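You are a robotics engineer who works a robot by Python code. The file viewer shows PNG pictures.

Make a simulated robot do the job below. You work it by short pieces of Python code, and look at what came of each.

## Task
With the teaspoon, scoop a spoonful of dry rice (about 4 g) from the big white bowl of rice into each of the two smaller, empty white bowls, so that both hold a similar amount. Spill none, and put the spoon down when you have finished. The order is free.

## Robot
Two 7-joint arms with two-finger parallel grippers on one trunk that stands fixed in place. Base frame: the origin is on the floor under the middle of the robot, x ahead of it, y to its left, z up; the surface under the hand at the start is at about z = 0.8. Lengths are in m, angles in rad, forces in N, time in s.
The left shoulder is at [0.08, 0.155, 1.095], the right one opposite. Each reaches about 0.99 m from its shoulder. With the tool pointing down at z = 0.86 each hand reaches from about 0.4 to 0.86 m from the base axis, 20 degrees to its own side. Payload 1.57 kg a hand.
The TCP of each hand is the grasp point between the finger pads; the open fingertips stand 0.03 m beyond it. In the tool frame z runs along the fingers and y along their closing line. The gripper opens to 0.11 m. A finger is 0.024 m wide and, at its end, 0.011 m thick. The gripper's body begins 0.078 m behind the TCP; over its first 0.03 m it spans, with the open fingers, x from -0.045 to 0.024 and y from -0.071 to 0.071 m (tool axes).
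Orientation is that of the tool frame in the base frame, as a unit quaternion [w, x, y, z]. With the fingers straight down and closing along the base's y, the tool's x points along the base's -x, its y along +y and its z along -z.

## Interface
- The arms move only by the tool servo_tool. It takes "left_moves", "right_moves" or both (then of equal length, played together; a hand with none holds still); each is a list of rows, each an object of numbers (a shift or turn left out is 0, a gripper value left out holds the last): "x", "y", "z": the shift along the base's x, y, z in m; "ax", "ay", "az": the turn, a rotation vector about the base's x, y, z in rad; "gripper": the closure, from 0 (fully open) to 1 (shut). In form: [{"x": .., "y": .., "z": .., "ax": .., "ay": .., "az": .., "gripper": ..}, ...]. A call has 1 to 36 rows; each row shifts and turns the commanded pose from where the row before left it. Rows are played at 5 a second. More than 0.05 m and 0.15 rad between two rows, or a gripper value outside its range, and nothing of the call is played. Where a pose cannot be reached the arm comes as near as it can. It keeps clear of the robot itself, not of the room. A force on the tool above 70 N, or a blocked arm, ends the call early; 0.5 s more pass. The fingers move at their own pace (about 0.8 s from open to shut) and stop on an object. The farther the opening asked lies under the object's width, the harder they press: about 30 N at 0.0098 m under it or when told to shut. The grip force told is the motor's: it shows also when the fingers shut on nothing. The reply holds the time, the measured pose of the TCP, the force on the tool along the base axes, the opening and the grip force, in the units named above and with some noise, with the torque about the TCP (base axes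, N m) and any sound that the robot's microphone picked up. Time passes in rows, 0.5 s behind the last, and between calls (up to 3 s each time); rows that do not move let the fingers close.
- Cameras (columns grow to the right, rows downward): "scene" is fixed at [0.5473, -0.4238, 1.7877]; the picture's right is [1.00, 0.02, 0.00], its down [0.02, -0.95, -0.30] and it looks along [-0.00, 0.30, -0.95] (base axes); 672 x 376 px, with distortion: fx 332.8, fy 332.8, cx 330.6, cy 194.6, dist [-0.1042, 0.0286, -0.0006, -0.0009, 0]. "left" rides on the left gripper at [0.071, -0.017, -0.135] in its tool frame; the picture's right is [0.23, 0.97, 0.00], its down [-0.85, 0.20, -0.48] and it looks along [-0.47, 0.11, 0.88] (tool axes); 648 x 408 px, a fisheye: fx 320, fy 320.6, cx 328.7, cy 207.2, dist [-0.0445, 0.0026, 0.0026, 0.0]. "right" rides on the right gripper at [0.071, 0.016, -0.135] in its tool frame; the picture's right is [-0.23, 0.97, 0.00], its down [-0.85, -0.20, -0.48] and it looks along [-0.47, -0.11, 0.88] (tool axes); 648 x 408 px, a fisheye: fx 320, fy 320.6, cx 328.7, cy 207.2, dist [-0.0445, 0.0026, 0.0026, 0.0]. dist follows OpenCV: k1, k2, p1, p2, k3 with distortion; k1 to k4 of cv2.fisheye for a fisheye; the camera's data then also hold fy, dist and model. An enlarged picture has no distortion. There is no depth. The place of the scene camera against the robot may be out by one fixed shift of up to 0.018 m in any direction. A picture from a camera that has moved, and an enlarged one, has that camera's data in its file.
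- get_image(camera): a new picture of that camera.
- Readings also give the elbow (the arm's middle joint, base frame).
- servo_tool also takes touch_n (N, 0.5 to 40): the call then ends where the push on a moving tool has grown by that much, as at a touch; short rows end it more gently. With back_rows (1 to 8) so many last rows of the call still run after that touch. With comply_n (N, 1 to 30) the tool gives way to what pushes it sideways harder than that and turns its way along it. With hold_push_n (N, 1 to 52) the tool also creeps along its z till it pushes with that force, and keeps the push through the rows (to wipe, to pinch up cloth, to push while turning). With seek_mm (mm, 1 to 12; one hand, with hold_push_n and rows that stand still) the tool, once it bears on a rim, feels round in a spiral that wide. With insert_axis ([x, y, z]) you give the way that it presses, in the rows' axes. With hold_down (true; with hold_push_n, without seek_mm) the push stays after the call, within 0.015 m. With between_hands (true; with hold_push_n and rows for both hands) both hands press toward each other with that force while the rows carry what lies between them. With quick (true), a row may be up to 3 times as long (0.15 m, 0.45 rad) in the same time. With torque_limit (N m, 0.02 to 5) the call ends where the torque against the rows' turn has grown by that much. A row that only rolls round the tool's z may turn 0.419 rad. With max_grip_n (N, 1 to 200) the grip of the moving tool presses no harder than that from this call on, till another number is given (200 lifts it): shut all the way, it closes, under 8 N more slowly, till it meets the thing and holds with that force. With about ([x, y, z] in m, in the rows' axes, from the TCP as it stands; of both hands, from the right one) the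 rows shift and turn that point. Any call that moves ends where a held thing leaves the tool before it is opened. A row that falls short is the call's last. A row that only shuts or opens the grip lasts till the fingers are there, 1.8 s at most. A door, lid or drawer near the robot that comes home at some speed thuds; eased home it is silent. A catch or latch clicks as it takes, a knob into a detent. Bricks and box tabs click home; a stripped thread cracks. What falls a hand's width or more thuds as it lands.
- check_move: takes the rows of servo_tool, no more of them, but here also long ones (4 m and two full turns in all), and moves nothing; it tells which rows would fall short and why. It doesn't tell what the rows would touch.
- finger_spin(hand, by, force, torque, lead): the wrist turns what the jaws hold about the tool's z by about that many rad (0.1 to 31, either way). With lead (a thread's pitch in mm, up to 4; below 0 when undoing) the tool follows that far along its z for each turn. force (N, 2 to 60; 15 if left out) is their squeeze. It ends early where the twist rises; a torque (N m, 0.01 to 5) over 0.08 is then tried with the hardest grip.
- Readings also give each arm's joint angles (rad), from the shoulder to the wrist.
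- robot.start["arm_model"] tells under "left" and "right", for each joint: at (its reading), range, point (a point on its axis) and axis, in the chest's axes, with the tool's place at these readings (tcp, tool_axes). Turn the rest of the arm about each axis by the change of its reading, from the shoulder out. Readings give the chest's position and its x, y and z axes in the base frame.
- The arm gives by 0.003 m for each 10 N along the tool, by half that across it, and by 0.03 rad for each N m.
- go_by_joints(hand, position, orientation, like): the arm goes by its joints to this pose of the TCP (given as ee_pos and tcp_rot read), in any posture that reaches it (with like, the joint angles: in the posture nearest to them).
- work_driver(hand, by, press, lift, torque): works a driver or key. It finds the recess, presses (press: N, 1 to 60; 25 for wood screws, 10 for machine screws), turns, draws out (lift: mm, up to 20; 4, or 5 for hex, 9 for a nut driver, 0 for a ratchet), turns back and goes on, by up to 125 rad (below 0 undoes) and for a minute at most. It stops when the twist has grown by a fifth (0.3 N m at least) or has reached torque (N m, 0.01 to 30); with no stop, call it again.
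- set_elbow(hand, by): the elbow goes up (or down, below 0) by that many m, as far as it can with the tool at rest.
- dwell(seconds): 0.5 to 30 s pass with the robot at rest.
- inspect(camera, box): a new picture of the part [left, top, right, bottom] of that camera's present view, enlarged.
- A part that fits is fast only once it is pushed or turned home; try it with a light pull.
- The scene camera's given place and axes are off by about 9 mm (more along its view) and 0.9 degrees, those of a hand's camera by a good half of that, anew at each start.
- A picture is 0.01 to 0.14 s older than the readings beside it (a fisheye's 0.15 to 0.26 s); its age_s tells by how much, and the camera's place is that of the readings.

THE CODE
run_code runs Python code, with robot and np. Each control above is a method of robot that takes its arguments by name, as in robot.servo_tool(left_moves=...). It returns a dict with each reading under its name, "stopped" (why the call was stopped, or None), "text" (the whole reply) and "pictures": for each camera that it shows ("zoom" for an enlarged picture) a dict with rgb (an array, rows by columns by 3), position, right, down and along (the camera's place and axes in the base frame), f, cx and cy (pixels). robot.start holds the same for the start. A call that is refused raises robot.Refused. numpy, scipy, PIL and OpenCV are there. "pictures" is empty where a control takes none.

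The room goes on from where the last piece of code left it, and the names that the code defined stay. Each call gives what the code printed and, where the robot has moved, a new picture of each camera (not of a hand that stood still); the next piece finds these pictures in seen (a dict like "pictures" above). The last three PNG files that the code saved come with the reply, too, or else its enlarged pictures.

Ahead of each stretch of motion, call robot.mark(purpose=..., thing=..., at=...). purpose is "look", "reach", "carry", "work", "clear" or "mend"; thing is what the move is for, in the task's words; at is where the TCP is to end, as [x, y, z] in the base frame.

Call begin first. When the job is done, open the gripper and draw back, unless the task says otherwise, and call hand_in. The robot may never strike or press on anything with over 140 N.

Request:
begin()

```text
The code runs in /workdir/runs/start0.
time_s: 0.0
left_ee_pos: [0.6413, 0.1808, 1.1061]
left_tcp_rot: [-0.001, 0.0, 1.0, 0.001]
left_wrist_force: [-0.3, -0.5, -0.3]
left_ft_torque: [-0.03, 0.0, 0.02]
left_width: 0.1097
left_grasp_force: 0.1
left_joint angles: [-0.089, 0.48, -0.091, 1.412, -0.124, 1.251, 0.047]
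left_elbow: [0.2975, 0.1909, 1.4222]
right_ee_pos: [0.6013, -0.4189, 1.1099]
right_tcp_rot: [-0.001, 0.001, 1.0, 0.0]
right_wrist_force: [-0.4, 0.3, -0.6]
right_ft_torque: [-0.01, 0.01, 0.03]
right_width: 0.1099
right_grasp_force: 0.0
right_joint angles: [0.387, 0.473, -0.017, 1.302, -0.143, 1.302, -0.368]
right_elbow: [0.2751, -0.2902, 1.4097]
chest position: [0.0835, -0.0002, 1.0944]
chest axes: [[1.0, 0.0, -0.0035], [0.0, 1.0, 0.0005], [0.0035, -0.0005, 1.0]]
at 0 s; pictures: scene, right, left
```

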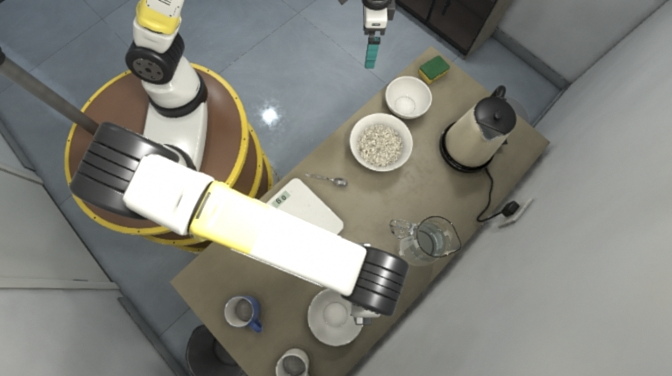

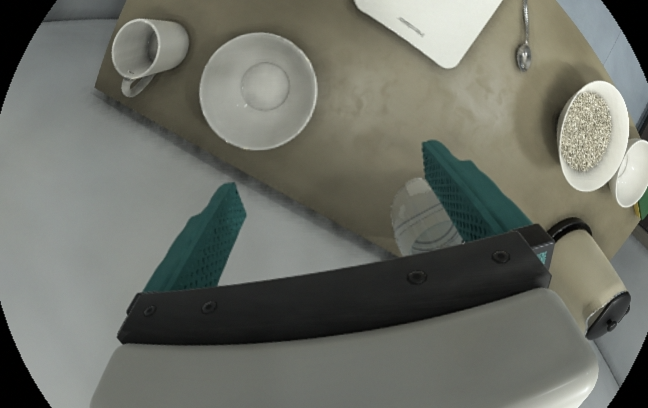

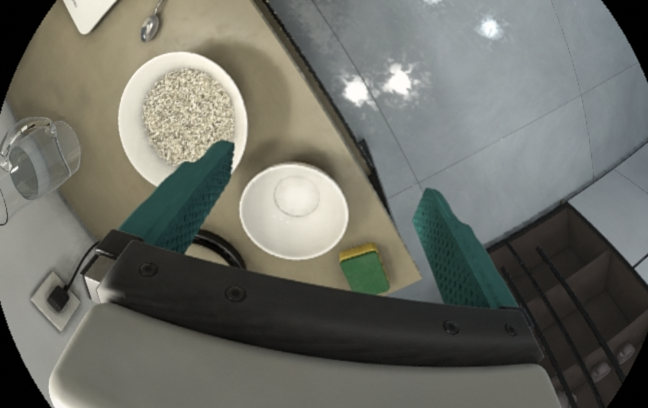

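```python
import numpy as np, cv2
from PIL import Image
print(robot.start.keys())
print(robot.start['arm_model'])
for k,v in robot.start['pictures'].items():
    print(k,{a:b for a,b in v.items() if a!='rgb'})
r=robot.inspect(camera='scene',box=[280,50,470,220])
Image.fromarray(r['pictures']['zoom']['rgb']).save('a.png')
r=robot.inspect(camera='scene',box=[200,200,480,376])
Image.fromarray(r['pictures']['zoom']['rgb']).save('b.png')
r=robot.inspect(camera='scene',box=[295,160,365,205])
Image.fromarray(r['pictures']['zoom']['rgb']).save('c.png')
print({a:b for a,b in r['pictures']['zoom'].items() if a!='rgb'}, r['pictures']['zoom']['rgb'].shape)
```

```text
dict_keys(['stopped', 'text', 'time_s', 'left_ee_pos', 'left_tcp_rot', 'left_wrist_force', 'left_ft_torque', 'left_width', 'left_grasp_force', 'left_joint angles', 'left_elbow', 'right_ee_pos', 'right_tcp_rot', 'right_wrist_force', 'right_ft_torque', 'right_width', 'right_grasp_force', 'right_joint angles', 'right_elbow', 'chest position', 'chest axes', 'pictures', 'arm_model'])
{'left': {'at': [-0.08919, 0.47997, -0.09076, 1.41267, -0.12444, 1.25175, 0.04765], 'range': [[-2.25147, 2.25147], [-1.46608, 2.05949], [-2.56563, 2.56563], [0.03491, 2.56563], [-2.86234, 2.86234], [-2.00713, 2.00713], [-3.00197, 3.00197]], 'point': [[-0.0033, 0.1316, -0.1478], [-0.0038, 0.1556, 0.0003], [0.0499, 0.1675, 0.1043], [0.2096, 0.1929, 0.3295], [0.3274, 0.192, 0.3316], [0.5521, 0.1813, 0.2588], [0.5526, 0.1813, 0.1888]], 'axis': [[-0.0034, 0.1598, 0.9871], [0.0897, 0.9832, -0.1589], [-0.4568, -0.1012, -0.8838], [0.0091, 0.9929, -0.1184], [-0.9503, 0.0454, 0.3078], [0.0477, 0.9989, -0.0002], [-0.0061, 0.0005, 1.0]], 'slides': [False, False, False, False, False, False, False], 'tcp': [0.5536, 0.1812, 0.0158], 'tool_axes': [[-1.0, 0.0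, -0.0061], [0.0, 1.0, -0.0005], [0.0061, -0.0005, -1.0]]}, 'right': {'at': [0.38711, 0.47368, -0.01763, 1.30254, -0.14329, 1.30254, -0.36896], 'range': [[-2.25147, 2.25147], [-1.46608, 2.05949], [-2.56563, 2.56563], [0.03491, 2.56563], [-2.86234, 2.86234], [-2.00713, 2.00713], [-3.00197, 3.00197]], 'point': [[-0.0033, -0.1306, -0.1476], [-0.0038, -0.1544, 0.0005], [0.0455, -0.191, 0.1008], [0.1922, -0.2871, 0.3155], [0.2997, -0.3346, 0.3235], [0.5128, -0.4169, 0.2622], [0.5132, -0.4169, 0.1922]], 'axis': [[0.0034, 0.1588, -0.9873], [0.377, 0.9143, 0.1483], [0.4194, -0.3113, 0.8527], [0.3915, 0.9096, 0.1395], [0.9009, -0.348, -0.2593], [0.3607, 0.9327, 0.0016], [0.0061, -0.0006, -1.0]], 'slides': [False, False, False, False, False, False, False], 'tcp': [0.5143, -0.417, 0.0192], 'tool_axes': [[-1.0, 0.0002, -0.0061], [0.0002, 1.0, -0.0006], [0.0061, -0.0006, -1.0]]}}
scene {'position': array([ 0.5473, -0.4238,  1.7877]), 'right': array([0.9999, 0.0159, 0.    ]), 'down': array([ 0.0152, -0.953 , -0.3024]), 'along': array([-0.0048,  0.3024, -0.9532]), 'f': 332.8, 'cx': 330.6, 'cy': 194.6, 'fy': 332.8, 'dist': array([-0.1042,  0.0286, -0.0006, -0.0009,  0.    ]), 'model': 'radial', 'age_s': 0.124}
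right {'position': array([ 0.532 , -0.4025,  1.2461]), 'right': array([2.274e-01, 9.738e-01, 3.000e-04]), 'down': array([ 0.8559, -0.2   ,  0.477 ]), 'along': array([ 0.4645, -0.1082, -0.8789]), 'f': 320.0, 'cx': 328.7, 'cy': 207.2, 'fy': 320.6, 'dist': array([-0.0445,  0.0026,  0.0026,  0.    ]), 'model': 'fisheye', 'age_s': 0.214}
left {'position': array([0.5684, 0.1635, 1.2433]), 'right': array([-0.2257,  0.9742,  0.0018]), 'down': array([0.8553, 0.1972, 0.4792]), 'along': array([ 0.4665,  0.1096, -0.8776]), 'f': 320.0, 'cx': 328.7, 'cy': 207.2, 'fy': 320.6, 'dist': array([-0.0445,  0.0026,  0.0026,  0.    ]), 'model': 'fisheye', 'age_s': 0.209}
{'position': array([ 0.5473, -0.4238,  1.7877]), 'right': array([0.9999, 0.0159, 0.    ]), 'down': array([ 0.0152, -0.953 , -0.3024]), 'along': array([-0.0048,  0.3024, -0.9532]), 'f': 2790.2, 'cx': 340.9, 'cy': 290.4, 'age_s': 0.124} (378, 672, 3)
at 0 s; pictures: a.png, b.png, c.png
```

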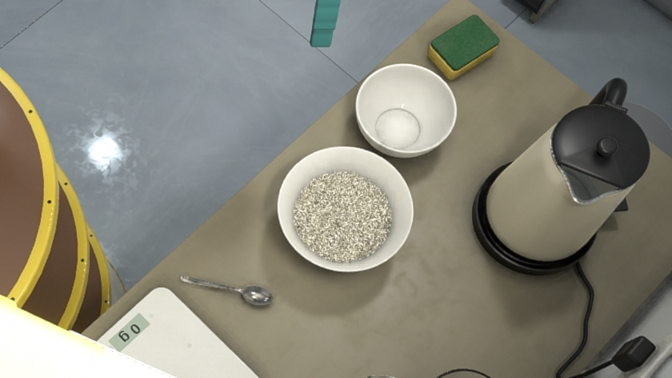

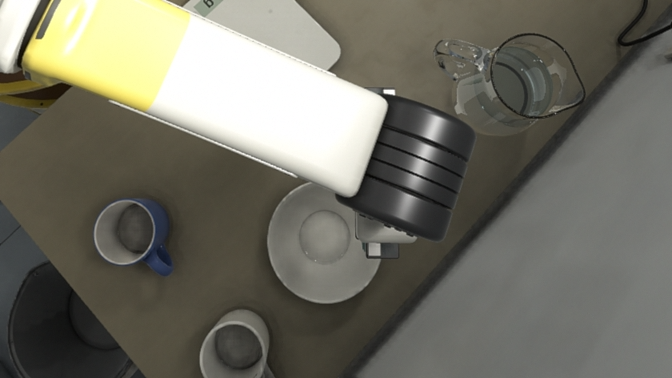

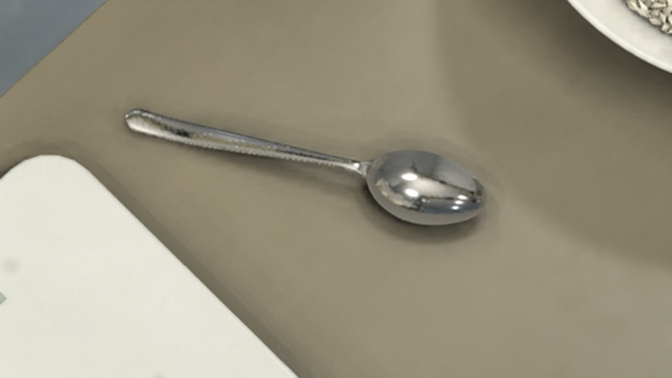

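```python
from scipy.spatial.transform import Rotation as Rot
from scipy.optimize import least_squares
P0=robot.start['pictures']
def ray(c,u,v):
    f=c['f']; fy=c.get('fy',f); K=np.array([[f,0,c['cx']],[0,fy,c['cy']],[0,0,1.]])
    p=np.array([[[u,v]]],float)
    m=c.get('model')
    if m=='fisheye': x,y=cv2.fisheye.undistortPoints(p,K,np.array(c['dist'],float))[0,0]
    elif m=='radial': x,y=cv2.undistortPointsIter(p,K,np.array(c['dist'],float),None,None,(3,100,1e-9))[0,0]
    else: x,y=(u-c['cx'])/f,(v-c['cy'])/fy
    d=x*np.array(c['right'])+y*np.array(c['down'])+np.array(c['along'])
    return np.array(c['position'],float),d/np.linalg.norm(d)
def onz(c,u,v,z):
    o,d=ray(c,u,v); return o+d*(z-o[2])/d[2]
def proj(c,P):
    P=np.atleast_2d(np.array(P,float))-np.array(c['position'])
    Q=np.c_[P@np.array(c['right']),P@np.array(c['down']),P@np.array(c['along'])]
    f=c['f']; fy=c.get('fy',f); m=c.get('model')
    if m=='fisheye':
        r=np.hypot(Q[:,0],Q[:,1]); th=np.arctan2(r,Q[:,2]); k=c['dist']
        td=th*(1+k[0]*th**2+k[1]*th**4+k[2]*th**6+k[3]*th**8)
        x=Q[:,0]/r*td; y=Q[:,1]/r*td
    else:
        x=Q[:,0]/Q[:,2]; y=Q[:,1]/Q[:,2]
        if m=='radial':
            k1,k2,p1,p2,k3=c['dist']; r2=x*x+y*y; s=1+k1*r2+k2*r2**2+k3*r2**3
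            x,y=x*s+2*p1*x*y+p2*(r2+2*x*x), y*s+p1*(r2+2*y*y)+2*p2*x*y
    return np.c_[f*x+c['cx'],fy*y+c['cy']]
def tri(obs):
    A=np.zeros((3,3));b=np.zeros(3);rs=[]
    for c,u,v in obs:
        o,d=ray(c,u,v); M=np.eye(3)-np.outer(d,d);A+=M;b+=M@o;rs.append((o,M))
    p=np.linalg.solve(A,b); return p,[round(float(np.linalg.norm(M@(p-o))),4) for o,M in rs]
def zoom(cam,box,name=None):
    z=robot.inspect(camera=cam,box=box)['pictures']['zoom']
    if name: Image.fromarray(z['rgb']).save(name)
    return z
np.set_printoptions(precision=4,suppress=True)
zl=zoom('left',[100,0,400,280],'a.png')
zr=zoom('right',[470,0,648,220],'b.png')
zr2=zoom('right',[170,10,350,170],'c.png')
for z in (zl,zr,zr2): print({a:b for a,b in z.items() if a!='rgb'},z['rgb'].shape)
```

```text
{'position': array([0.5684, 0.1635, 1.2433]), 'right': array([-0.2257,  0.9742,  0.0018]), 'down': array([0.8553, 0.1972, 0.4792]), 'along': array([ 0.4665,  0.1096, -0.8776]), 'f': 451.2, 'cx': 524.5, 'cy': 495.0, 'age_s': 0.209} (648, 648, 3)
{'position': array([ 0.532 , -0.4025,  1.2461]), 'right': array([0.2274, 0.9738, 0.0003]), 'down': array([ 0.8559, -0.2   ,  0.477 ]), 'along': array([ 0.4645, -0.1082, -0.8789]), 'f': 292.8, 'cx': 19.9, 'cy': 627.8, 'age_s': 0.214} (648, 648, 3)
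{'position': array([ 0.532 , -0.4025,  1.2461]), 'right': array([0.2274, 0.9738, 0.0003]), 'down': array([ 0.8559, -0.2   ,  0.477 ]), 'along': array([ 0.4645, -0.1082, -0.8789]), 'f': 874.8, 'cx': 579.5, 'cy': 734.2, 'age_s': 0.214} (648, 648, 3)
at 0 s; pictures: a.png, b.png, c.png
```

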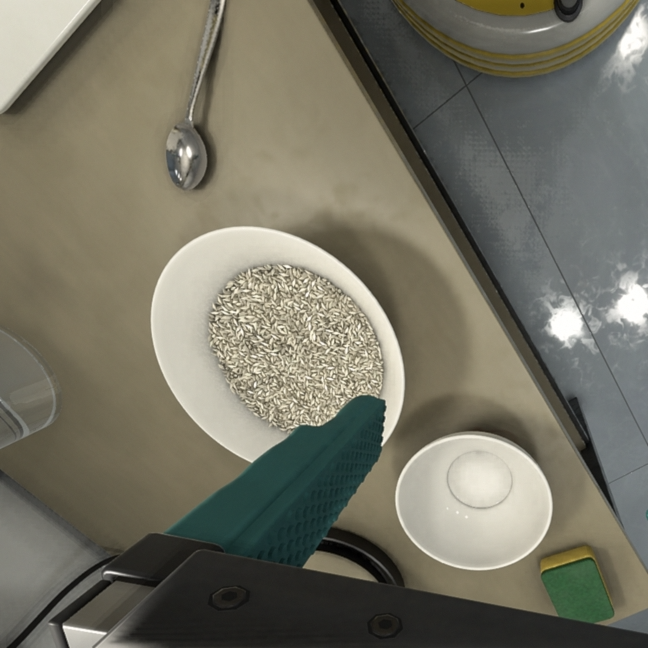

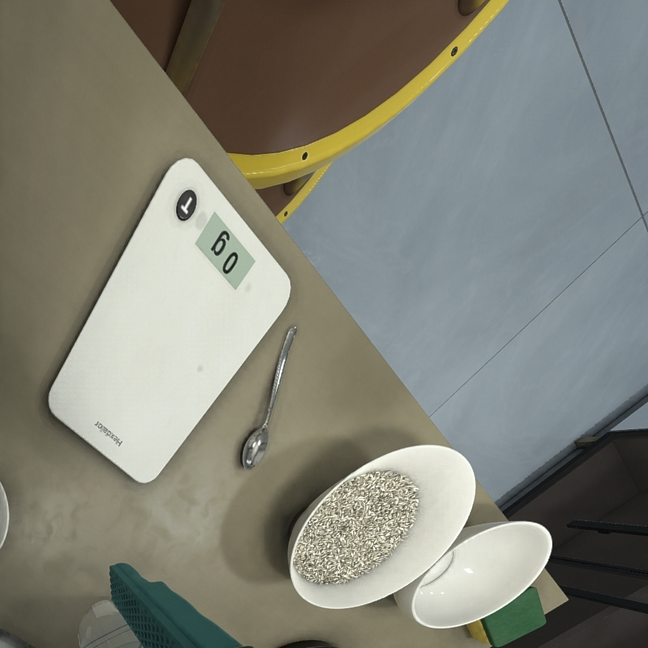

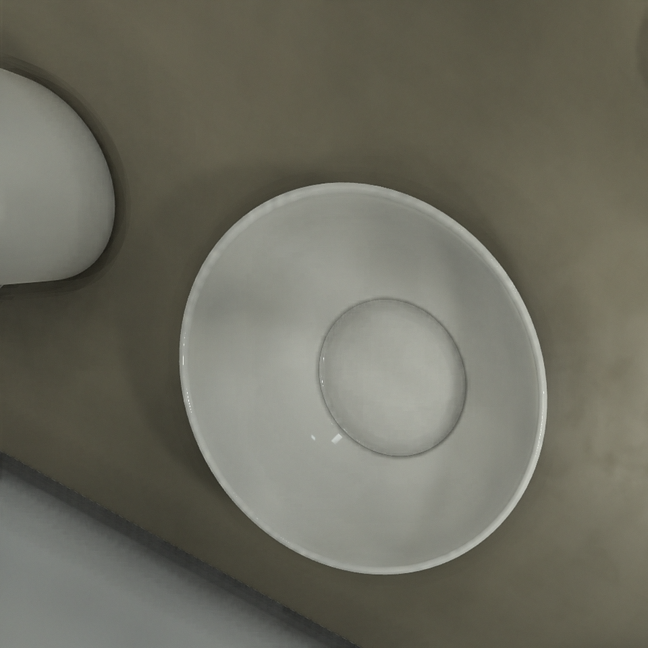

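```python
zs=zoom('scene',[295,160,365,205])
zs1=zoom('scene',[335,65,445,185],'a.png')
zs2=zoom('scene',[290,275,385,360],'b.png')
print('tip',tri([(zs,486,198),(zl,187,190),(zr,246,469)]), tri([(zl,187,190),(zr,246,469)]))
print('neck',tri([(zs,365,167),(zl,189,121),(zr,265,427)]),tri([(zl,189,121),(zr,265,427)]))
print('end',tri([(zs,125,117),(zr,294,326)]))
for z in (zs1,zs2): print({a:b for a,b in z.items() if a!='rgb'},z['rgb'].shape)
```

```text
tip (array([ 0.5945, -0.0987,  0.816 ]), [0.0187, 0.0073, 0.017]) (array([ 0.5946, -0.1111,  0.8056]), [0.0055, 0.0055])
neck (array([ 0.5503, -0.0879,  0.8228]), [0.0169, 0.0076, 0.0161]) (array([ 0.5498, -0.0991,  0.8136]), [0.0066, 0.0066])
end (array([ 0.4518, -0.0087,  0.7115]), [0.0003, 0.0003])
{'position': array([ 0.5473, -0.4238,  1.7877]), 'right': array([0.9999, 0.0159, 0.    ]), 'down': array([ 0.0152, -0.953 , -0.3024]), 'along': array([-0.0048,  0.3024, -0.9532]), 'f': 1016.5, 'cx': 149.5, 'cy': 406.7, 'age_s': 0.124} (378, 672, 3)
{'position': array([ 0.5473, -0.4238,  1.7877]), 'right': array([0.9999, 0.0159, 0.    ]), 'down': array([ 0.0152, -0.953 , -0.3024]), 'along': array([-0.0048,  0.3024, -0.9532]), 'f': 1406.5, 'cx': 305.5, 'cy': -342.3, 'age_s': 0.124} (378, 672, 3)
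at 0 s; pictures: a.png, b.png
```

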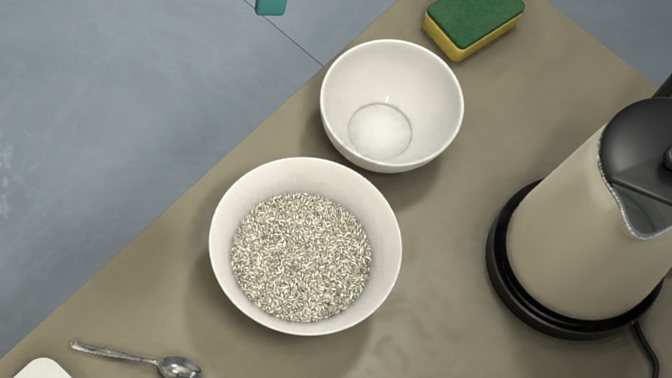

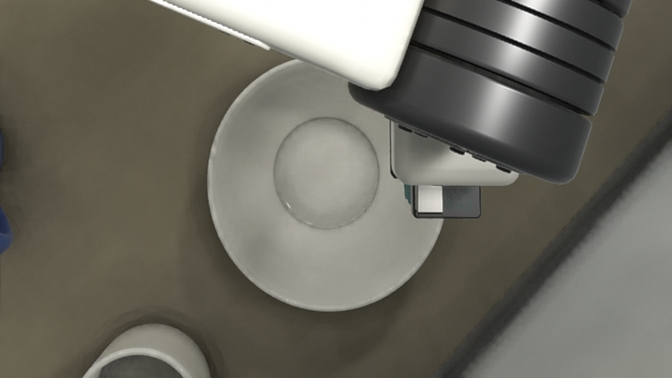

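```python
def refine(z,pts,w=6,n=60,sign=1,keep=None):
    g=cv2.GaussianBlur(z['rgb'].astype(np.float32).mean(2),(0,0),0.8)
    from scipy.ndimage import map_coordinates
    e=cv2.fitEllipse(np.array(pts,np.float32))
    for it in range(2):
        (cx,cy),(A,B),an=e; an=np.radians(an); R=np.array([[np.cos(an),-np.sin(an)],[np.sin(an),np.cos(an)]])
        out=[]
        for t in np.linspace(0,2*np.pi,n,endpoint=False):
            p=R@[A/2*np.cos(t),B/2*np.sin(t)]+[cx,cy]; nn=R@[np.cos(t)/A,np.sin(t)/B]; nn/=np.linalg.norm(nn)
            if keep and not keep(*p): continue
            s=np.arange(-w,w+.01,.25); q=p+s[:,None]*nn
            if q.min()<1 or q[:,0].max()>g.shape[1]-2 or q[:,1].max()>g.shape[0]-2: continue
            v=map_coordinates(g,[q[:,1],q[:,0]],order=1); d=-sign*np.gradient(v)
            out.append(q[np.argmax(d)])
        out=np.array(out); e=cv2.fitEllipse(out.astype(np.float32)); w=max(3,w/2)
    return out
zrB=zr2
obsC=[]
obsC.append(('R','scene',zs1,refine(zs1,[(303,157),(209,243),(305,335),(402,247),(237,183),(373,185),(375,308),(238,310)])))
obsC.append(('R','left',zl,refine(zl,[(250,227),(151,320),(190,410),(245,459),(404,385),(370,295),(310,243),(180,250)],keep=lambda u,v: not(v>415 and u>240))))
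obsC.append(('R','right',zr,refine(zr,[(435,445),(475,487),(440,560),(330,607),(289,560),(320,497),(380,457)],keep=lambda u,v: not(v>515 and u>385))))
obsC.append(('A','scene',zs1,refine(zs1,[(390,39),(320,103),(392,166),(464,103),(342,57),(441,57),(340,146),(441,148)],w=4,keep=lambda u,v:v<135)))
obsC.append(('A','left',zl,refine(zl,[(470,433),(396,500),(475,570),(552,505),(420,451),(528,456),(420,549),(530,550)],w=4,keep=lambda u,v:v>455)))
obsC.append(('A','right',zr,refine(zr,[(525,521),(552,545),(510,603),(440,628),(412,603),(440,556),(480,530)],w=4,keep=lambda u,v:(u>490 and v<585) or v>612)))
obsC.append(('B','scene',zs2,refine(zs2,[(207,180),(330,311),(245,90),(290,61),(240,272),(410,277),(441,228)],keep=lambda u,v:(u<285 or v>230))))
obsC.append(('B','right',zrB,refine(zrB,[(340,182),(180,360),(380,574),(547,400),(230,230),(480,245),(240,510),(495,530)])))
ims=[]
for z in (zs1,zl,zr,zs2,zrB):
    im=z['rgb'].copy()
    for n_,c_,zz,p in obsC:
        if zz is z:
            for q in p: cv2.circle(im,(int(round(q[0])),int(round(q[1]))),1,(255,0,0),-1)
    ims.append(im)
Image.fromarray(np.hstack([ims[0],ims[3]])).save('a.png')
Image.fromarray(np.hstack([ims[1],ims[2],ims[4]])).save('b.png')
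zs3=zoom('scene',[255,165,365,245],'c.png')
```

```text
at 0 s; pictures: a.png, b.png, c.png
```

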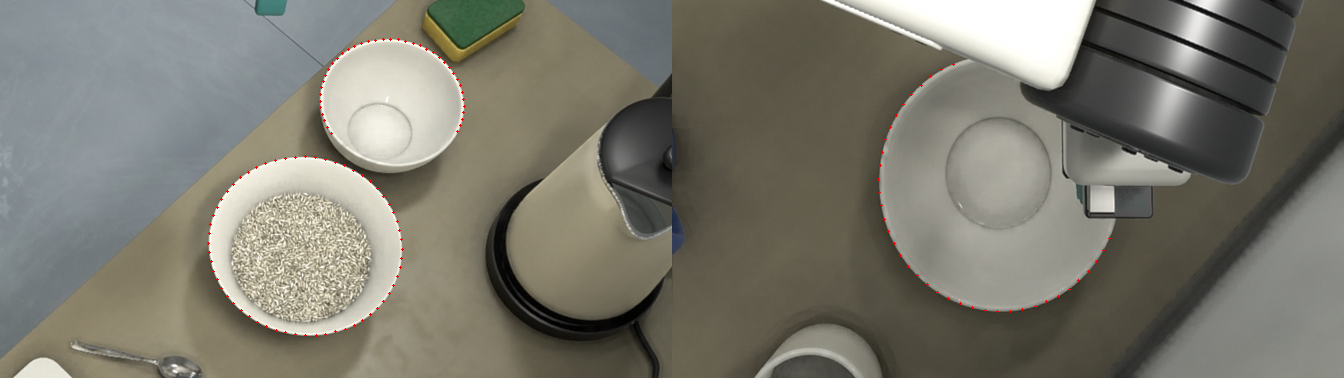

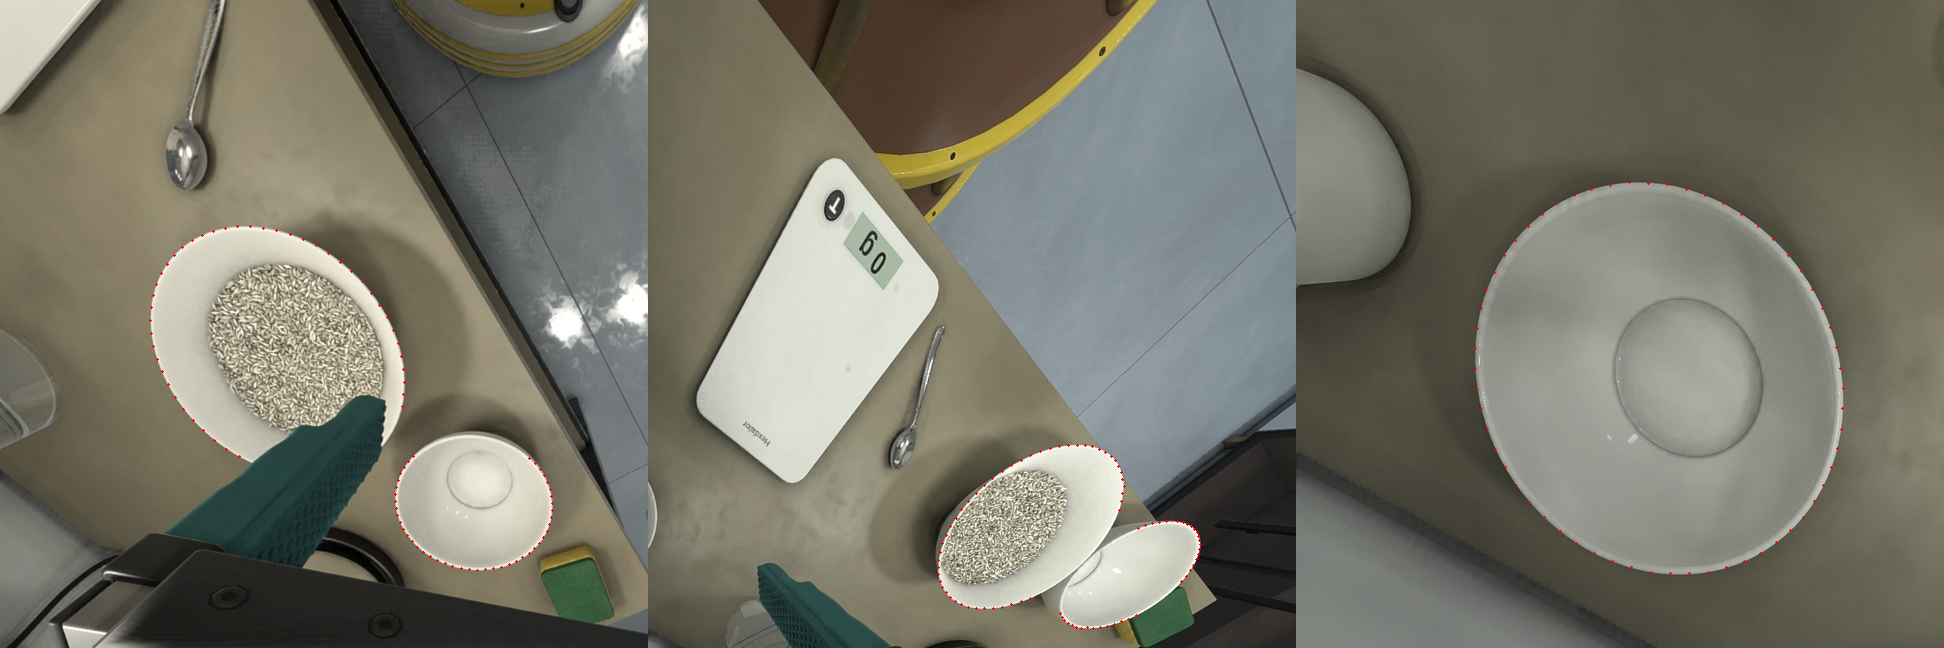

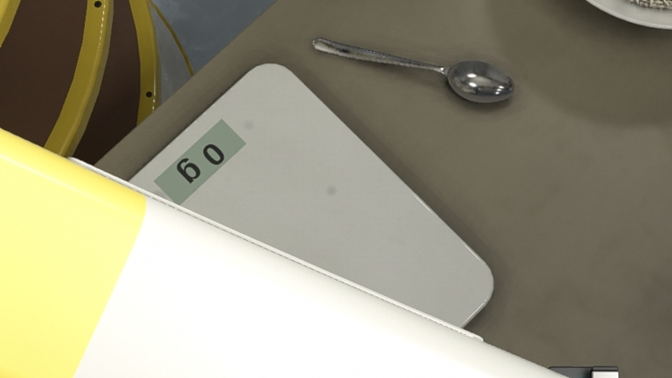

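```python
obsC.append(('Rs','scene',zs1,np.array([(302,193),(231,258),(302,322),(371,258),(252,210),(350,211),(351,304),(251,303)],float)))
obsC.append(('Rs','left',zl,np.array([(275,264),(209,325),(235,388),(272,424),(383,370),(365,318),(325,280),(228,281)],float)))
obsC.append(('Rs','right',zr,np.array([(390,470),(418,495),(395,550),(325,584),(294,560),(315,512),(350,482)],float)))
obsC.append(('Ab','scene',zs1,np.array([(380,103),(348,131),(412,131),(357,111),(403,111),(357,151),(403,151)],float)))
obsC.append(('Ab','left',zl,np.array([(478,450),(447,478),(480,509),(512,482),(456,458),(503,459),(456,499),(503,501)],float)))
obsC.append(('Bb','scene',zs2,np.array([(326,117),(274,173),(326,229),(379,173)],float)))
obsC.append(('Bb','right',zrB,np.array([(385,298),(319,370),(400,457),(467,384)],float)))
obsP={'tip':[('scene',zs,486,198),('left',zl,187,190),('right',zr,246,469)],
'neck':[('scene',zs,365,167),('left',zl,189,121),('right',zr,265,427)],
'end':[('scene',zs,125,117),('right',zr,294,326)],
'spot':[('scene',zs3,331,190),('right',zr,199.5,369)],
'd1':[('scene',zs3,222,119),('right',zr,255,260)],
'd2':[('scene',zs3,246,143),('right',zr,237,289)],
'tile':[('left',zl,467,85)],
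}
del obsP['tile']
CAL={'scene':np.zeros(6),'left':np.zeros(6),'right':np.zeros(6)}
def corr(c,d):
    M=np.array([c['right'],c['down'],c['along']],float).T
    M2=M@Rot.from_rotvec(d[3:]).as_matrix()
    o=dict(c); o['position']=np.array(c['position'])+M@d[:3]; o['right'],o['down'],o['along']=M2.T
    return o
circ0={'R':[.69,0,.88,.09],'A':[.775,.14,.87,.067],'B':[.565,-.48,.87,.08],'Rs':[.69,0,.84,.067],'Ab':[.775,.14,.81,.03],'Bb':[.565,-.48,.81,.03]}
def bundle(obsC,obsP,circ0,extra=None,verbose=True):
    cn=list(circ0); pn=list(obsP)
    x0=np.r_[CAL['scene'],CAL['left'],CAL['right'],np.concatenate([circ0[k] for k in cn]),np.concatenate([tri([(corr(z,CAL[c]),u,v) for c,z,u,v in obsP[k]])[0] for k in pn])]
    def un(x):
        cal={'scene':x[:6],'left':x[6:12],'right':x[12:18]}
        C={k:x[18+4*i:22+4*i] for i,k in enumerate(cn)}; b=18+4*len(cn)
        return cal,C,{k:x[b+3*i:b+3+3*i] for i,k in enumerate(pn)}
    def res(x):
        cal,C,Pp=un(x); r=[]
        r+=list(cal['scene']/np.r_[.01,.01,.014,[.01]*3])
        for h in('left','right'): r+=list(cal[h]/np.r_[[.003]*3,[.006]*3])
        for k,c,z,p in obsC:
            cz=corr(z,cal[c]); d=((p[:,:1]-z['cx'])/z['f'])*cz['right']+((p[:,1:]-z['cy'])/z['f'])*cz['down']+cz['along']
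            q=cz['position']+d*((C[k][2]-cz['position'][2])/d[:,2])[:,None]
            r+=list((np.hypot(*(q[:,:2]-C[k][:2]).T)-C[k][3])/(0.0015 if len(p)>12 else 0.002))
        for k in pn:
            for c,z,u,v in obsP[k]:
                o,d=ray(corr(z,cal[c]),u,v); e=Pp[k]-o; r+=list((e-d*(e@d))/0.001)
        for a,b in(('R','Rs'),('A','Ab'),('B','Bb')): r+=list((C[a][:2]-C[b][:2])/0.001)
        r.append((C['Ab'][2]-C['Bb'][2])/0.004)
        if extra: r+=list(extra(cal,C,Pp))
        return np.array(r)
    s=least_squares(res,x0,x_scale=0.01,loss='soft_l1')
    cal,C,Pp=un(s.x)
    if verbose:
        print('cost',s.cost,len(s.fun))
        for D in(cal,C,Pp):
            for k,v in D.items(): print(k,v)
    return cal,C,Pp
cal,C,Pp=bundle(obsC,obsP,circ0,extra=lambda cal,C,P:[(P['end'][2]-P['tip'][2]+0.005)/0.004,(P['spot'][2]-P['d1'][2])/0.001,(P['spot'][2]-P['d2'][2])/0.001])
CAL.update(cal)
```

```text
cost 22.373854937472117 490
scene [ 0.0014  0.0002 -0.0115 -0.031  -0.0007  0.0168]
left [-0.0013 -0.0002  0.0043 -0.0051 -0.     -0.012 ]
right [ 0.0008 -0.0005 -0.004   0.0013 -0.0059 -0.0043]
R [ 0.6957 -0.0028  0.8852  0.0946]
A [0.7949 0.1657 0.8686 0.0746]
B [ 0.5574 -0.5012  0.8673  0.0751]
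Rs [ 0.6956 -0.0027  0.8573  0.0698]
Ab [0.7952 0.1659 0.8103 0.0351]
Bb [ 0.5574 -0.5011  0.8097  0.0348]
tip [ 0.597  -0.1111  0.8055]
neck [ 0.5521 -0.1002  0.813 ]
end [ 0.4617 -0.0764  0.8019]
spot [ 0.4777 -0.1844  0.8199]
d1 [ 0.4047 -0.1362  0.8199]
d2 [ 0.4214 -0.1519  0.82  ]
at 0 s; pictures: none, as the robot has not moved
```

```python
def Rq(q): return Rot.from_quat([q[1],q[2],q[3],q[0]])
R0=Rot.from_matrix(np.diag([-1.,1,-1]))
def Rz(a): return Rot.from_rotvec([0,0,np.radians(a)])
def Ry(a): return Rot.from_rotvec([0,np.radians(a),0])
def Rx(a): return Rot.from_rotvec([np.radians(a),0,0])
S=robot.start
AM=S['arm_model']; CP=np.array(S['chest position']); CA=np.array(S['chest axes']).T
def fk(h,q):
    m=AM[h]; R=np.eye(3); t=np.zeros(3); pts=[]
    for i in range(7):
        p=np.array(m['point'][i]); a=np.array(m['axis'][i]); a=a/np.linalg.norm(a)
        pts.append(R@p+t)
        Ri=Rot.from_rotvec(a*(q[i]-m['at'][i])).as_matrix()
        t=t+R@(p-Ri@p); R=R@Ri
    return CP+CA@(R@np.array(m['tcp'])+t), Rot.from_matrix(CA@R@np.array(m['tool_axes']).T), CP+np.array(pts)@CA.T
def ik(h,p,R,q0):
    rg=np.array(AM[h]['range'])
    def f(q):
        a,b,_=fk(h,q); return np.r_[(a-p)*10,(b*R.inv()).as_rotvec()*2,(q-q0)*0.01]
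    s=least_squares(f,np.clip(q0,rg[:,0]+.01,rg[:,1]-.01),bounds=(rg[:,0],rg[:,1]))
    return s.x,np.linalg.norm(s.fun[:3])/10
print(fk('right',np.array(S['right_joint angles']))[0],S['right_ee_pos'])
CMD={h:(np.array(S[h+'_ee_pos']),Rq(S[h+'_tcp_rot'])) for h in('left','right')}
def rows_from(poses,start,grip=None):
    p,R=start; out=[]
    for i,(p2,R2) in enumerate(poses):
        d=p2-p; w=(R2*R.inv()).as_rotvec()
        row=dict(x=float(d[0]),y=float(d[1]),z=float(d[2]),ax=float(w[0]),ay=float(w[1]),az=float(w[2]))
        if grip is not None: row['gripper']=float(grip[i] if np.ndim(grip) else grip)
        out.append(row); p,R=p2,R2
    return out
def ease(n):
    t=np.arange(1,n+1)/n; return t*t*(3-2*t)
def line(a,b,n,ez=True):
    w=(b[1]*a[1].inv()).as_rotvec()
    return [(a[0]+(b[0]-a[0])*s,Rot.from_rotvec(w*s)*a[1]) for s in (ease(n) if ez else np.arange(1,n+1)/n)]
def handcam(h,p,R):
    c=P0[h]; p0=np.array(S[h+'_ee_pos']); T=(R*Rq(S[h+'_tcp_rot']).inv())
    o={k:v for k,v in c.items() if k!='rgb'}; o['position']=p+T.apply(np.array(c['position'])-p0)
    for k in('right','down','along'): o[k]=T.apply(c[k])
    return corr(o,CAL[h])
d=Pp['tip']-Pp['end']; azs=np.degrees(np.arctan2(d[1],d[0])); print('az',azs,'len',np.linalg.norm(d))
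tg={'spoon end':Pp['end'],'rice':[.696,0,.857],'over rice':[.70,0,.91],'A':[.795,.166,.82],'overA':[.795,.166,.9],'B':[.557,-.5,.87]}
for pos,R in [((.68,.39,1.05),Rx(-20)*R0),((.68,.39,1.05),Rx(-35)*R0),((.66,.38,1.05),Rz(-70)*Ry(-35)*R0),((.66,.38,1.05),Rz(-45)*Ry(-35)*R0),((.69,.39,1.05),Ry(-15)*Rx(-30)*R0)]:
    c=handcam('left',np.array(pos),R); q,e=ik('left',np.array(pos),R,np.array(S['left_joint angles']))
    print(pos,c['position'],q,round(e,4)); print({k:proj(c,v)[0].round().tolist() for k,v in tg.items()})
cs=corr(zs3,CAL['scene'])
print('scale',[onz(cs,u,v,.82) for u,v in[(250,70),(270,63),(292,70),(330,108),(490,270)]])
cs=corr(P0['scene'],CAL['scene'])
print('table',[onz(cs,u,v,.80) for u,v in[(171,281),(432,47),(549,143),(350,376)]])
print('kettle base',onz(cs,465,148,.82),'top',onz(cs,494,116,1.02),'jug',onz(cs,422,246,.8),onz(cs,438,236,.95),'mugs',onz(cs,238,311,.89),onz(cs,292,365,.89))
```

```text
[ 0.5983 -0.417   1.1122] [0.6013, -0.4189, 1.1099]
az -14.377877506015158 len 0.13970782364214637
(0.68, 0.39, 1.05) [0.6089 0.4188 1.1813] [ 0.4606  0.826   0.0431  0.8719  0.1402  1.524  -0.4423] 0.0
{'spoon end': [165.0, -49.0], 'rice': [142.0, 78.0], 'over rice': [116.0, 85.0], 'A': [225.0, 158.0], 'overA': [189.0, 175.0], 'B': [48.0, 13.0]}
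(0.68, 0.39, 1.05) [0.6089 0.4518 1.1693] [ 0.5733  0.9599  0.1604  0.6753  0.2716  1.7175 -0.4548] 0.0
{'spoon end': [234.0, -41.0], 'rice': [207.0, 78.0], 'over rice': [180.0, 82.0], 'A': [280.0, 163.0], 'overA': [240.0, 174.0], 'B': [123.0, 8.0]}
(0.66, 0.38, 1.05) [0.5972 0.5004 1.1183] [ 0.7791  0.7293  0.4242  1.1771  0.1935  1.2861 -1.7478] 0.0
{'spoon end': [146.0, 137.0], 'rice': [253.0, 186.0], 'over rice': [247.0, 214.0], 'A': [354.0, 148.0], 'overA': [349.0, 194.0], 'B': [165.0, 235.0]}
(0.66, 0.38, 1.05) [0.5522 0.4625 1.1183] [ 0.7887  0.5596  0.3602  1.4749  0.3278  0.9174 -1.4951] 0.0
{'spoon end': [74.0, 70.0], 'rice': [170.0, 147.0], 'over rice': [160.0, 175.0], 'A': [284.0, 132.0], 'overA': [271.0, 177.0], 'B': [62.0, 180.0]}
(0.69, 0.39, 1.05) [0.5892 0.4411 1.1516] [ 0.6091  0.7621  0.1574  1.0527  0.3401  1.3199 -0.6689] 0.0
{'spoon end': [193.0, -81.0], 'rice': [189.0, 42.0], 'over rice': [162.0, 53.0], 'A': [279.0, 113.0], 'overA': [240.0, 133.0], 'B': [89.0, -8.0]}
scale [array([ 0.4223, -0.1023,  0.82  ]), array([ 0.4354, -0.0975,  0.82  ]), array([ 0.45  , -0.1024,  0.82  ]), array([ 0.4756, -0.1286,  0.82  ]), array([ 0.5794, -0.2366,  0.82  ])]
table [array([ 0.0656, -0.4128,  0.8   ]), array([0.9171, 0.4198, 0.8   ]), array([1.2892, 0.0371, 0.8   ]), array([ 0.5975, -0.668 ,  0.8   ])]
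kettle base [0.9791 0.006  0.82  ] top [0.9837 0.0118 1.02  ] jug [ 0.819 -0.306  0.8  ] [ 0.8222 -0.2988  0.95  ] mugs [ 0.3    -0.4884  0.89  ] [ 0.4459 -0.6202  0.89  ]
at 0 s; pictures: none, as the robot has not moved
```

```python
A_T=30
Rg=Rz(azs)*Ry(-A_T)*R0
ds=Rz(azs).apply([1,0,0]); zt=Rg.apply([0,0,1])
G=Pp['end']+ds*0.02; G[2]=0.805
pre=(G-0.085*zt,Rg); print(pre[0])
Lpose=(np.array([.68,.385,1.05]),Ry(-5)*Rx(-35)*R0)
n=18
pr=line(CMD['right'],pre,n)
# arc: travel first, come down toward the end
z0=CMD['right'][0][2]; ss=ease(n)
pr=[(np.r_[p[:2],z0+(pre[0][2]-z0)*s**1.6],R) for (p,R),s in zip(pr,ss)]
pl=line(CMD['left'],Lpose,n)
rr=rows_from(pr,CMD['right'],grip=0.5*ss); rl=rows_from(pl,CMD['left'])
print(max(np.linalg.norm([r['x'],r['y'],r['z']]) for r in rr))
print(robot.check_move(left_moves=rl,right_moves=rr)['text'])
print(ik('right',*pre,np.array(S['right_joint angles'])))
print(ik('right',G-0.026*zt,Rg,np.array(S['right_joint angles'])))
print(proj(handcam('right',*pre),[Pp['end'],Pp['neck'],Pp['tip']]))
```

```text
[ 0.4399 -0.0708  0.8786]
0.03837751310941469
right hand would fall short: row 15, 16, 17 (row 15: joint 4 at its end (1 is at the shoulder); short by 0.027 m and 0.035 rad; no clear posture reaches the last pose from here; it does with the tool turned by [-0.227, 0.052, -0.14] rad about the base axes)
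(array([ 0.3554,  0.7526,  0.9028,  2.5656, -1.8973,  1.0522,  2.3795]), np.float64(0.008417675703481588))
(array([-0.4911,  0.7019, -0.1613,  2.5375,  0.6448, -0.5779, -0.0321]), np.float64(8.85692385539236e-06))
[[323.2168 127.9646]
 [345.5214 208.9387]
 [351.8745 224.845 ]]
at 0 s; pictures: scene
```

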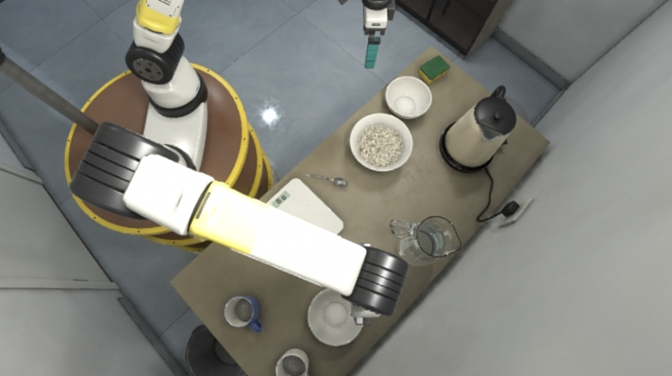

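```python
qL=np.array(S['left_joint angles'])
for a in (20,25,30,35):
    Rg=Rz(azs)*Ry(-a)*R0; zt=Rg.apply([0,0,1])
    pre=(G-0.085*zt,Rg); gp=(G-0.026*zt,Rg)
    pl=line(CMD['left'],pre,14)+line(pre,gp,4)
    q=qL.copy()
    for p,R in pl: q,e=ik('left',p,R,q)
    print(a,q,round(e,4),fk('left',q)[2][3], ik('left',*pre,q))
    print(robot.check_move(left_moves=rows_from(pl,CMD['left']))['text'])
```

```text
20 [-0.9609  0.7809 -0.4371  2.2828 -0.3843 -0.1092  0.7841] 0.0 [ 0.2654 -0.0384  1.3834] (array([-1.0166,  0.605 , -0.4582,  2.3459, -0.393 ,  0.0107,  0.7753]), np.float64(9.354250738161331e-07))
every row is in reach
25 [-1.0801  0.8295 -0.5459  2.3426 -0.3131 -0.2588  0.7792] 0.0 [ 0.2441 -0.0682  1.3746] (array([-1.1749,  0.6551, -0.606 ,  2.4223, -0.3176, -0.151 ,  0.7624]), np.float64(1.1237702304218448e-06))
every row is in reach
30 [-1.1652  0.8836 -0.6104  2.3965 -0.2118 -0.4009  0.7479] 0.0 [ 0.2275 -0.0934  1.3623] (array([-1.2824,  0.7152, -0.6892,  2.4925, -0.2055, -0.308 ,  0.7199]), np.float64(1.2669311526228678e-06))
every row is in reach
35 [-1.2202  0.9381 -0.6357  2.4436 -0.0999 -0.5382  0.7086] 0.0 [ 0.2161 -0.1141  1.3479] (array([-1.3451,  0.7772, -0.7142,  2.555 , -0.0825, -0.4633,  0.6739]), np.float64(1.3061058957363448e-06))
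every row is in reach
at 0 s; pictures: scene
```

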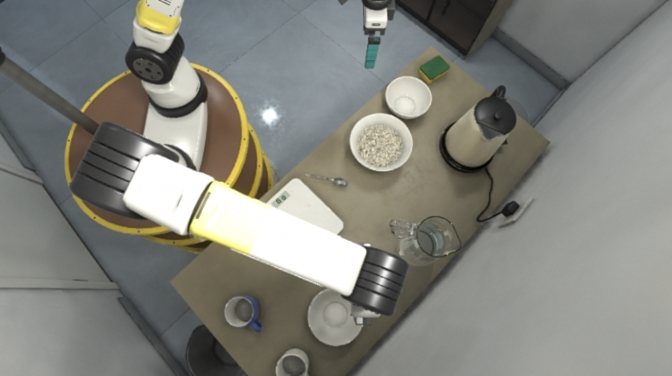

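```python
A_T=30
Rg=Rz(azs)*Ry(-A_T)*R0; zt=Rg.apply([0,0,1])
gp=(G-0.026*zt,Rg)
SB=Pp['tip']-ds*0.023; SB[2]=0.808
def setgrasp(gp,SB,Rs):
    global SP_p,SP_R
    SP_p=Rs.inv().apply(gp[0]-SB); SP_R=Rs.inv()*gp[1]
setgrasp(gp,SB,Rz(azs))
def SR(az,pitch,roll=0): return Rz(az)*Ry(pitch)*Rx(roll)
def tool(p,Rs): return (np.array(p,float)+Rs.apply(SP_p),Rs*SP_R)
def arm_pts(h,q):
    p,R,J=fk(h,q); ch=[J[1],J[3],J[4],J[5],p-0.09*R.apply([0,0,1]),p+0.03*R.apply([0,0,1])]; rad=[.065,.06,.055,.07,.02]
    P=[];r=[]
    for i in range(5):
        for s in np.linspace(0,1,8): P.append(ch[i]+(ch[i+1]-ch[i])*s); r.append(rad[i])
    P.append(p+R.apply([.071,0,-.135])); r.append(.035)
    return np.array(P),np.array(r)
PR,rR=arm_pts('right',np.array(S['right_joint angles'])); rR[32:40]=0.07
def gap(q):
    P,r=arm_pts('left',q); D=np.linalg.norm(P[:,None]-PR[None],axis=2)-r[:,None]-rR[None]; i=np.unravel_index(D.argmin(),D.shape); return round(D.min(),3),(int(i[0])//8,int(i[1])//8)
def survey(keys,q):
    cur=fk('left',q)[:2]
    for nm,k in keys:
        g=9
        for p,R in line(cur,k,8,False):
            q,e=ik('left',p,R,q); g=min(g,gap(q)[0])
        cur=k; J=fk('left',q)[2]
        print(nm,q.round(2),'err',round(e,3),'gap',g,gap(q),'tcp',k[0].round(3),'wrist',J[5].round(2),'elb',J[3].round(2))
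    return q
keys=[('grasp',gp),('lift',tool([.60,-.08,.91],SR(-14,0))),('over',tool([.665,0,.89],SR(-10,38))),('dig',tool([.69,0,.845],SR(-10,35))),('out',tool([.72,0,.905],SR(-10,0))),
('Bmid',tool([.63,-.25,.90],SR(-30,0))),('B',tool([.557,-.5,.89],SR(-45,0))),('Bdump',tool([.557,-.5,.85],SR(-10,55,-75))),('B',tool([.557,-.5,.89],SR(-45,0))),
('over',tool([.665,0,.89],SR(-10,38))),('out',tool([.72,0,.905],SR(-10,0))),('A',tool([.79,.166,.89],SR(5,0))),('Adump',tool([.79,.166,.85],SR(25,55,-75))),('back',tool([.60,-.08,.91],SR(-14,0))),('put',gp)]
survey(keys,qL)
ps=[k for _,k in keys]
print(robot.check_move(left_moves=rows_from(ps[:8],CMD['left']))['text'])
print(robot.check_move(left_moves=rows_from(ps[:5]+ps[11:],CMD['left']))['text'])
```

```text
grasp [-1.09  0.85 -0.53  2.4  -0.06 -0.39  0.56] err 0.0 gap 0.05 (np.float64(0.05), (1, 0)) tcp [ 0.468 -0.078  0.828] wrist [ 0.35 -0.05  1.04] elb [ 0.24 -0.08  1.37]
lift [-1.11  0.54 -0.64  2.38 -0.15 -0.11  0.48] err 0.0 gap 0.059 (np.float64(0.122), (1, 0)) tcp [ 0.494 -0.053  0.93 ] wrist [ 0.38 -0.02  1.14] elb [0.2  0.01 1.44]
over [-0.47  0.69 -0.25  1.58  0.02  1.07  0.08] err 0.0 gap 0.15 (np.float64(0.175), (0, 0)) tcp [0.592 0.013 0.973] wrist [0.63 0.01 1.21] elb [0.33 0.09 1.39]
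dig [-0.44  0.77 -0.25  1.58  0.03  0.94  0.06] err 0.0 gap 0.174 (np.float64(0.174), (0, 0)) tcp [0.613 0.014 0.924] wrist [0.63 0.01 1.17] elb [0.35 0.08 1.37]
out [-0.6   0.58 -0.38  2.12 -0.02 -0.01  0.13] err 0.0 gap 0.174 (np.float64(0.174), (0, 0)) tcp [0.612 0.019 0.925] wrist [0.49 0.04 1.13] elb [0.29 0.08 1.42]
Bmid [-0.97  0.69 -0.34  2.04  0.02  0.03  0.17] err 0.0 gap 0.081 (np.float64(0.081), (1, 0)) tcp [ 0.535 -0.195  0.92 ] wrist [ 0.43 -0.13  1.13] elb [ 0.25 -0.02  1.41]
B [-1.18  0.96 -0.27  1.55  0.04  0.28  0.21] err 0.0 gap -0.044 (np.float64(-0.044), (1, 0)) tcp [ 0.479 -0.422  0.91 ] wrist [ 0.39 -0.34  1.12] elb [ 0.22 -0.12  1.34]
Bdump [-0.43  1.12  0.54  1.45  0.97  0.28  0.48] err 0.0 gap -0.019 (np.float64(-0.013), (3, 4)) tcp [ 0.502 -0.471  0.943] wrist [ 0.51 -0.27  1.07] elb [0.41 0.01 1.26]
B [-1.18  0.96 -0.27  1.55  0.05  0.28  0.21] err 0.0 gap -0.044 (np.float64(-0.044), (1, 0)) tcp [ 0.479 -0.422  0.91 ] wrist [ 0.39 -0.34  1.12] elb [ 0.22 -0.12  1.34]
over [-0.55  0.71 -0.38  1.58  0.11  1.08  0.01] err 0.0 gap -0.012 (np.float64(0.172), (0, 0)) tcp [0.592 0.013 0.973] wrist [0.63 0.01 1.21] elb [0.33 0.07 1.39]
out [-0.6   0.58 -0.38  2.12  0.1  -0.01  0.  ] err 0.0 gap 0.173 (np.float64(0.174), (0, 0)) tcp [0.612 0.019 0.925] wrist [0.49 0.04 1.13] elb [0.29 0.08 1.42]
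A [-0.32  0.66 -0.38  1.95  0.11  0.05  0.01] err 0.0 gap 0.175 (np.float64(0.18), (0, 0)) tcp [0.681 0.156 0.91 ] wrist [0.56 0.15 1.12] elb [0.34 0.13 1.39]
Adump [0.52 0.83 0.3  1.61 1.03 0.73 0.22] err 0.0 gap 0.18 (np.float64(0.18), (0, 0)) tcp [0.729 0.158 0.943] wrist [0.62 0.33 1.07] elb [0.36 0.34 1.31]
back [-0.92  0.49 -0.41  2.38  0.74 -0.15 -0.45] err 0.0 gap 0.144 (np.float64(0.144), (2, 0)) tcp [ 0.494 -0.053  0.93 ] wrist [ 0.38 -0.02  1.14] elb [0.22 0.05 1.45]
put [-0.7   0.76 -0.09  2.4   0.56 -0.48 -0.21] err 0.0 gap 0.132 (np.float64(0.132), (1, 0)) tcp [ 0.468 -0.078  0.828] wrist [ 0.35 -0.05  1.04] elb [0.31 0.01 1.38]
every row is in reach
every row is in reach
at 0 s; pictures: scene
```

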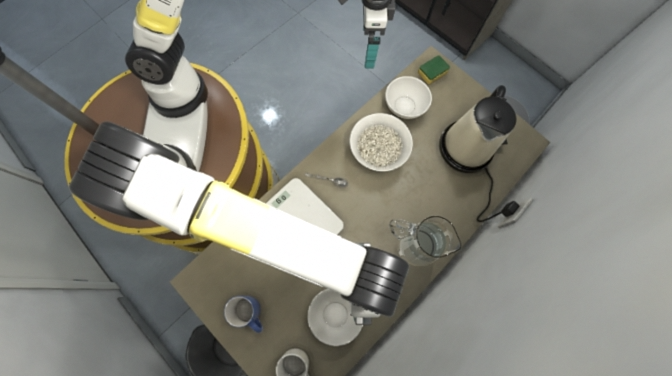

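```python
A_T=22
Rg=Rz(azs)*Ry(-A_T)*R0; zt=Rg.apply([0,0,1])
pre=(G-0.08*zt,Rg)
LAST={}
def run(poses,grip=None,h='left',other=None,**kw):
    global LAST
    args={h+'_moves':rows_from(poses,CMD[h],grip)}
    oh='right' if h=='left' else 'left'
    if other: args[oh+'_moves']=rows_from(other,CMD[oh])
    r=robot.servo_tool(**args,**kw); LAST=r
    m=(np.array(r[h+'_ee_pos']),Rq(r[h+'_tcp_rot']))
    CMD[h]=m if r['stopped'] else poses[-1]
    if other: CMD[oh]=(np.array(r[oh+'_ee_pos']),Rq(r[oh+'_tcp_rot'])) if r['stopped'] else other[-1]
    print(r['text']); print('err',m[0]-poses[-1][0],np.degrees((m[1]*poses[-1][1].inv()).as_rotvec()))
    return r
def meas(h='left'): return np.array(LAST[h+'_ee_pos']),Rq(LAST[h+'_tcp_rot'])
n=15; ss=ease(n); z0=CMD['left'][0][2]
pl=[(np.r_[p[:2],z0+(pre[0][2]-z0)*s**1.5],R) for (p,R),s in zip(line(CMD['left'],pre,n),ss)]
robot.mark(purpose='reach',thing='teaspoon',at=pre[0].tolist())
r=run(pl,grip=0.5*ss)
```

```text
time_s: 4.0
left_ee_pos: [0.451, -0.0749, 0.8803]
left_tcp_rot: [0.19, 0.123, 0.974, -0.026]
left_wrist_force: [0.5, 0.3, 0.2]
left_ft_torque: [-0.03, 0.0, -0.01]
left_width: 0.0548
left_grasp_force: 0.1
left_joint angles: [-1.117, 0.637, -0.562, 2.391, -0.557, -0.087, 0.972]
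left_elbow: [0.2124, -0.0199, 1.4214]
right_ee_pos: [0.6015, -0.4191, 1.1098]
right_tcp_rot: [-0.001, 0.001, 1.0, 0.001]
right_wrist_force: [0.4, 0.6, -0.1]
right_ft_torque: [0.03, -0.01, 0.0]
right_width: 0.1099
right_grasp_force: 0.1
right_joint angles: [0.386, 0.476, -0.017, 1.299, -0.143, 1.306, -0.367]
right_elbow: [0.2766, -0.288, 1.4104]
left joints allow a turn about the tool's z of: [3.316, -4.014]
chest position: [0.0834, -0.0016, 1.0945]
chest axes: [[1.0, 0.0, -0.0029], [0.0, 1.0, 0.0013], [0.0029, -0.0013, 1.0]]
err [-0.001  -0.0009  0.0011] [-0.2428 -0.0457 -0.0604]
at 4 s; pictures: scene, left
```

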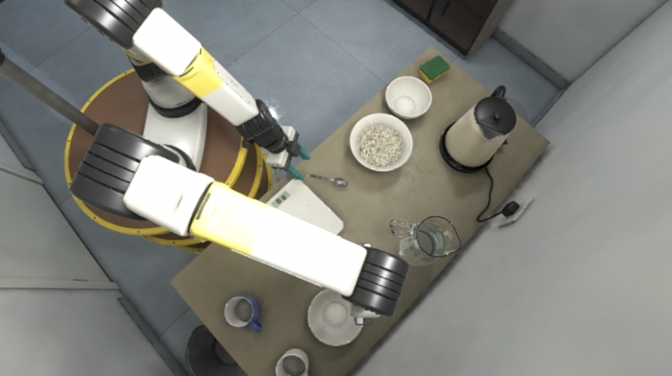

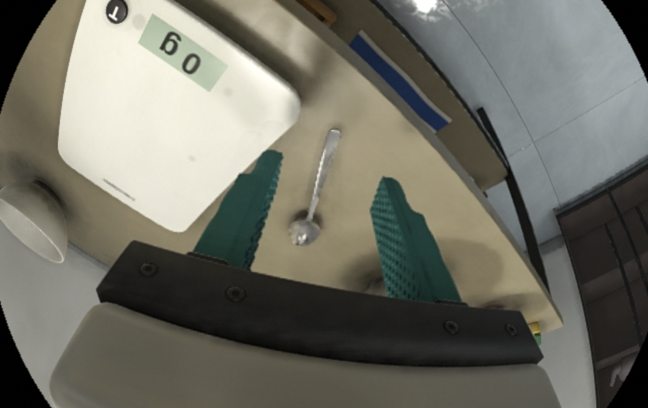

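```python
M1=meas()
zl1=zoom('left',[250,110,410,260],'a.png')
zr1=zoom('right',[470,-0,570,90],'b.png')
zs4=zoom('scene',[275,135,365,200],'c.png')
zl2=zoom('left',[110,0,310,200])
for z in (zl1,zr1,zs4,zl2): print({a:b for a,b in z.items() if a!='rgb'},z['rgb'].shape)
Image.fromarray(np.hstack([zl1['rgb'],zl2['rgb']])).save('a.png')
```

```text
{'position': array([ 0.3328, -0.0601,  0.9799]), 'right': array([ 0.0372,  0.9954, -0.0888]), 'down': array([0.6416, 0.0444, 0.7658]), 'along': array([ 0.7661, -0.0855, -0.637 ]), 'f': 1218.8, 'cx': 318.4, 'cy': 416.4, 'age_s': 0.219} (648, 648, 3)
{'position': array([ 0.5323, -0.4028,  1.2461]), 'right': array([0.2275, 0.9738, 0.001 ]), 'down': array([ 0.8564, -0.2006,  0.4759]), 'along': array([ 0.4636, -0.1073, -0.8795]), 'f': 835.5, 'cx': -423.5, 'cy': 958.2, 'age_s': 0.224} (648, 648, 3)
{'position': array([ 0.5473, -0.4238,  1.7877]), 'right': array([0.9999, 0.0159, 0.    ]), 'down': array([ 0.0152, -0.953 , -0.3024]), 'along': array([-0.0048,  0.3024, -0.9532]), 'f': 1925.0, 'cx': 397.6, 'cy': 346.4, 'age_s': 0.067} (378, 672, 3)
{'position': array([ 0.3328, -0.0601,  0.9799]), 'right': array([ 0.0372,  0.9954, -0.0888]), 'down': array([0.6416, 0.0444, 0.7658]), 'along': array([ 0.7661, -0.0855, -0.637 ]), 'f': 635.9, 'cx': 685.0, 'cy': 654.9, 'age_s': 0.219} (648, 648, 3)
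at 4 s; pictures: b.png, c.png, a.png
```

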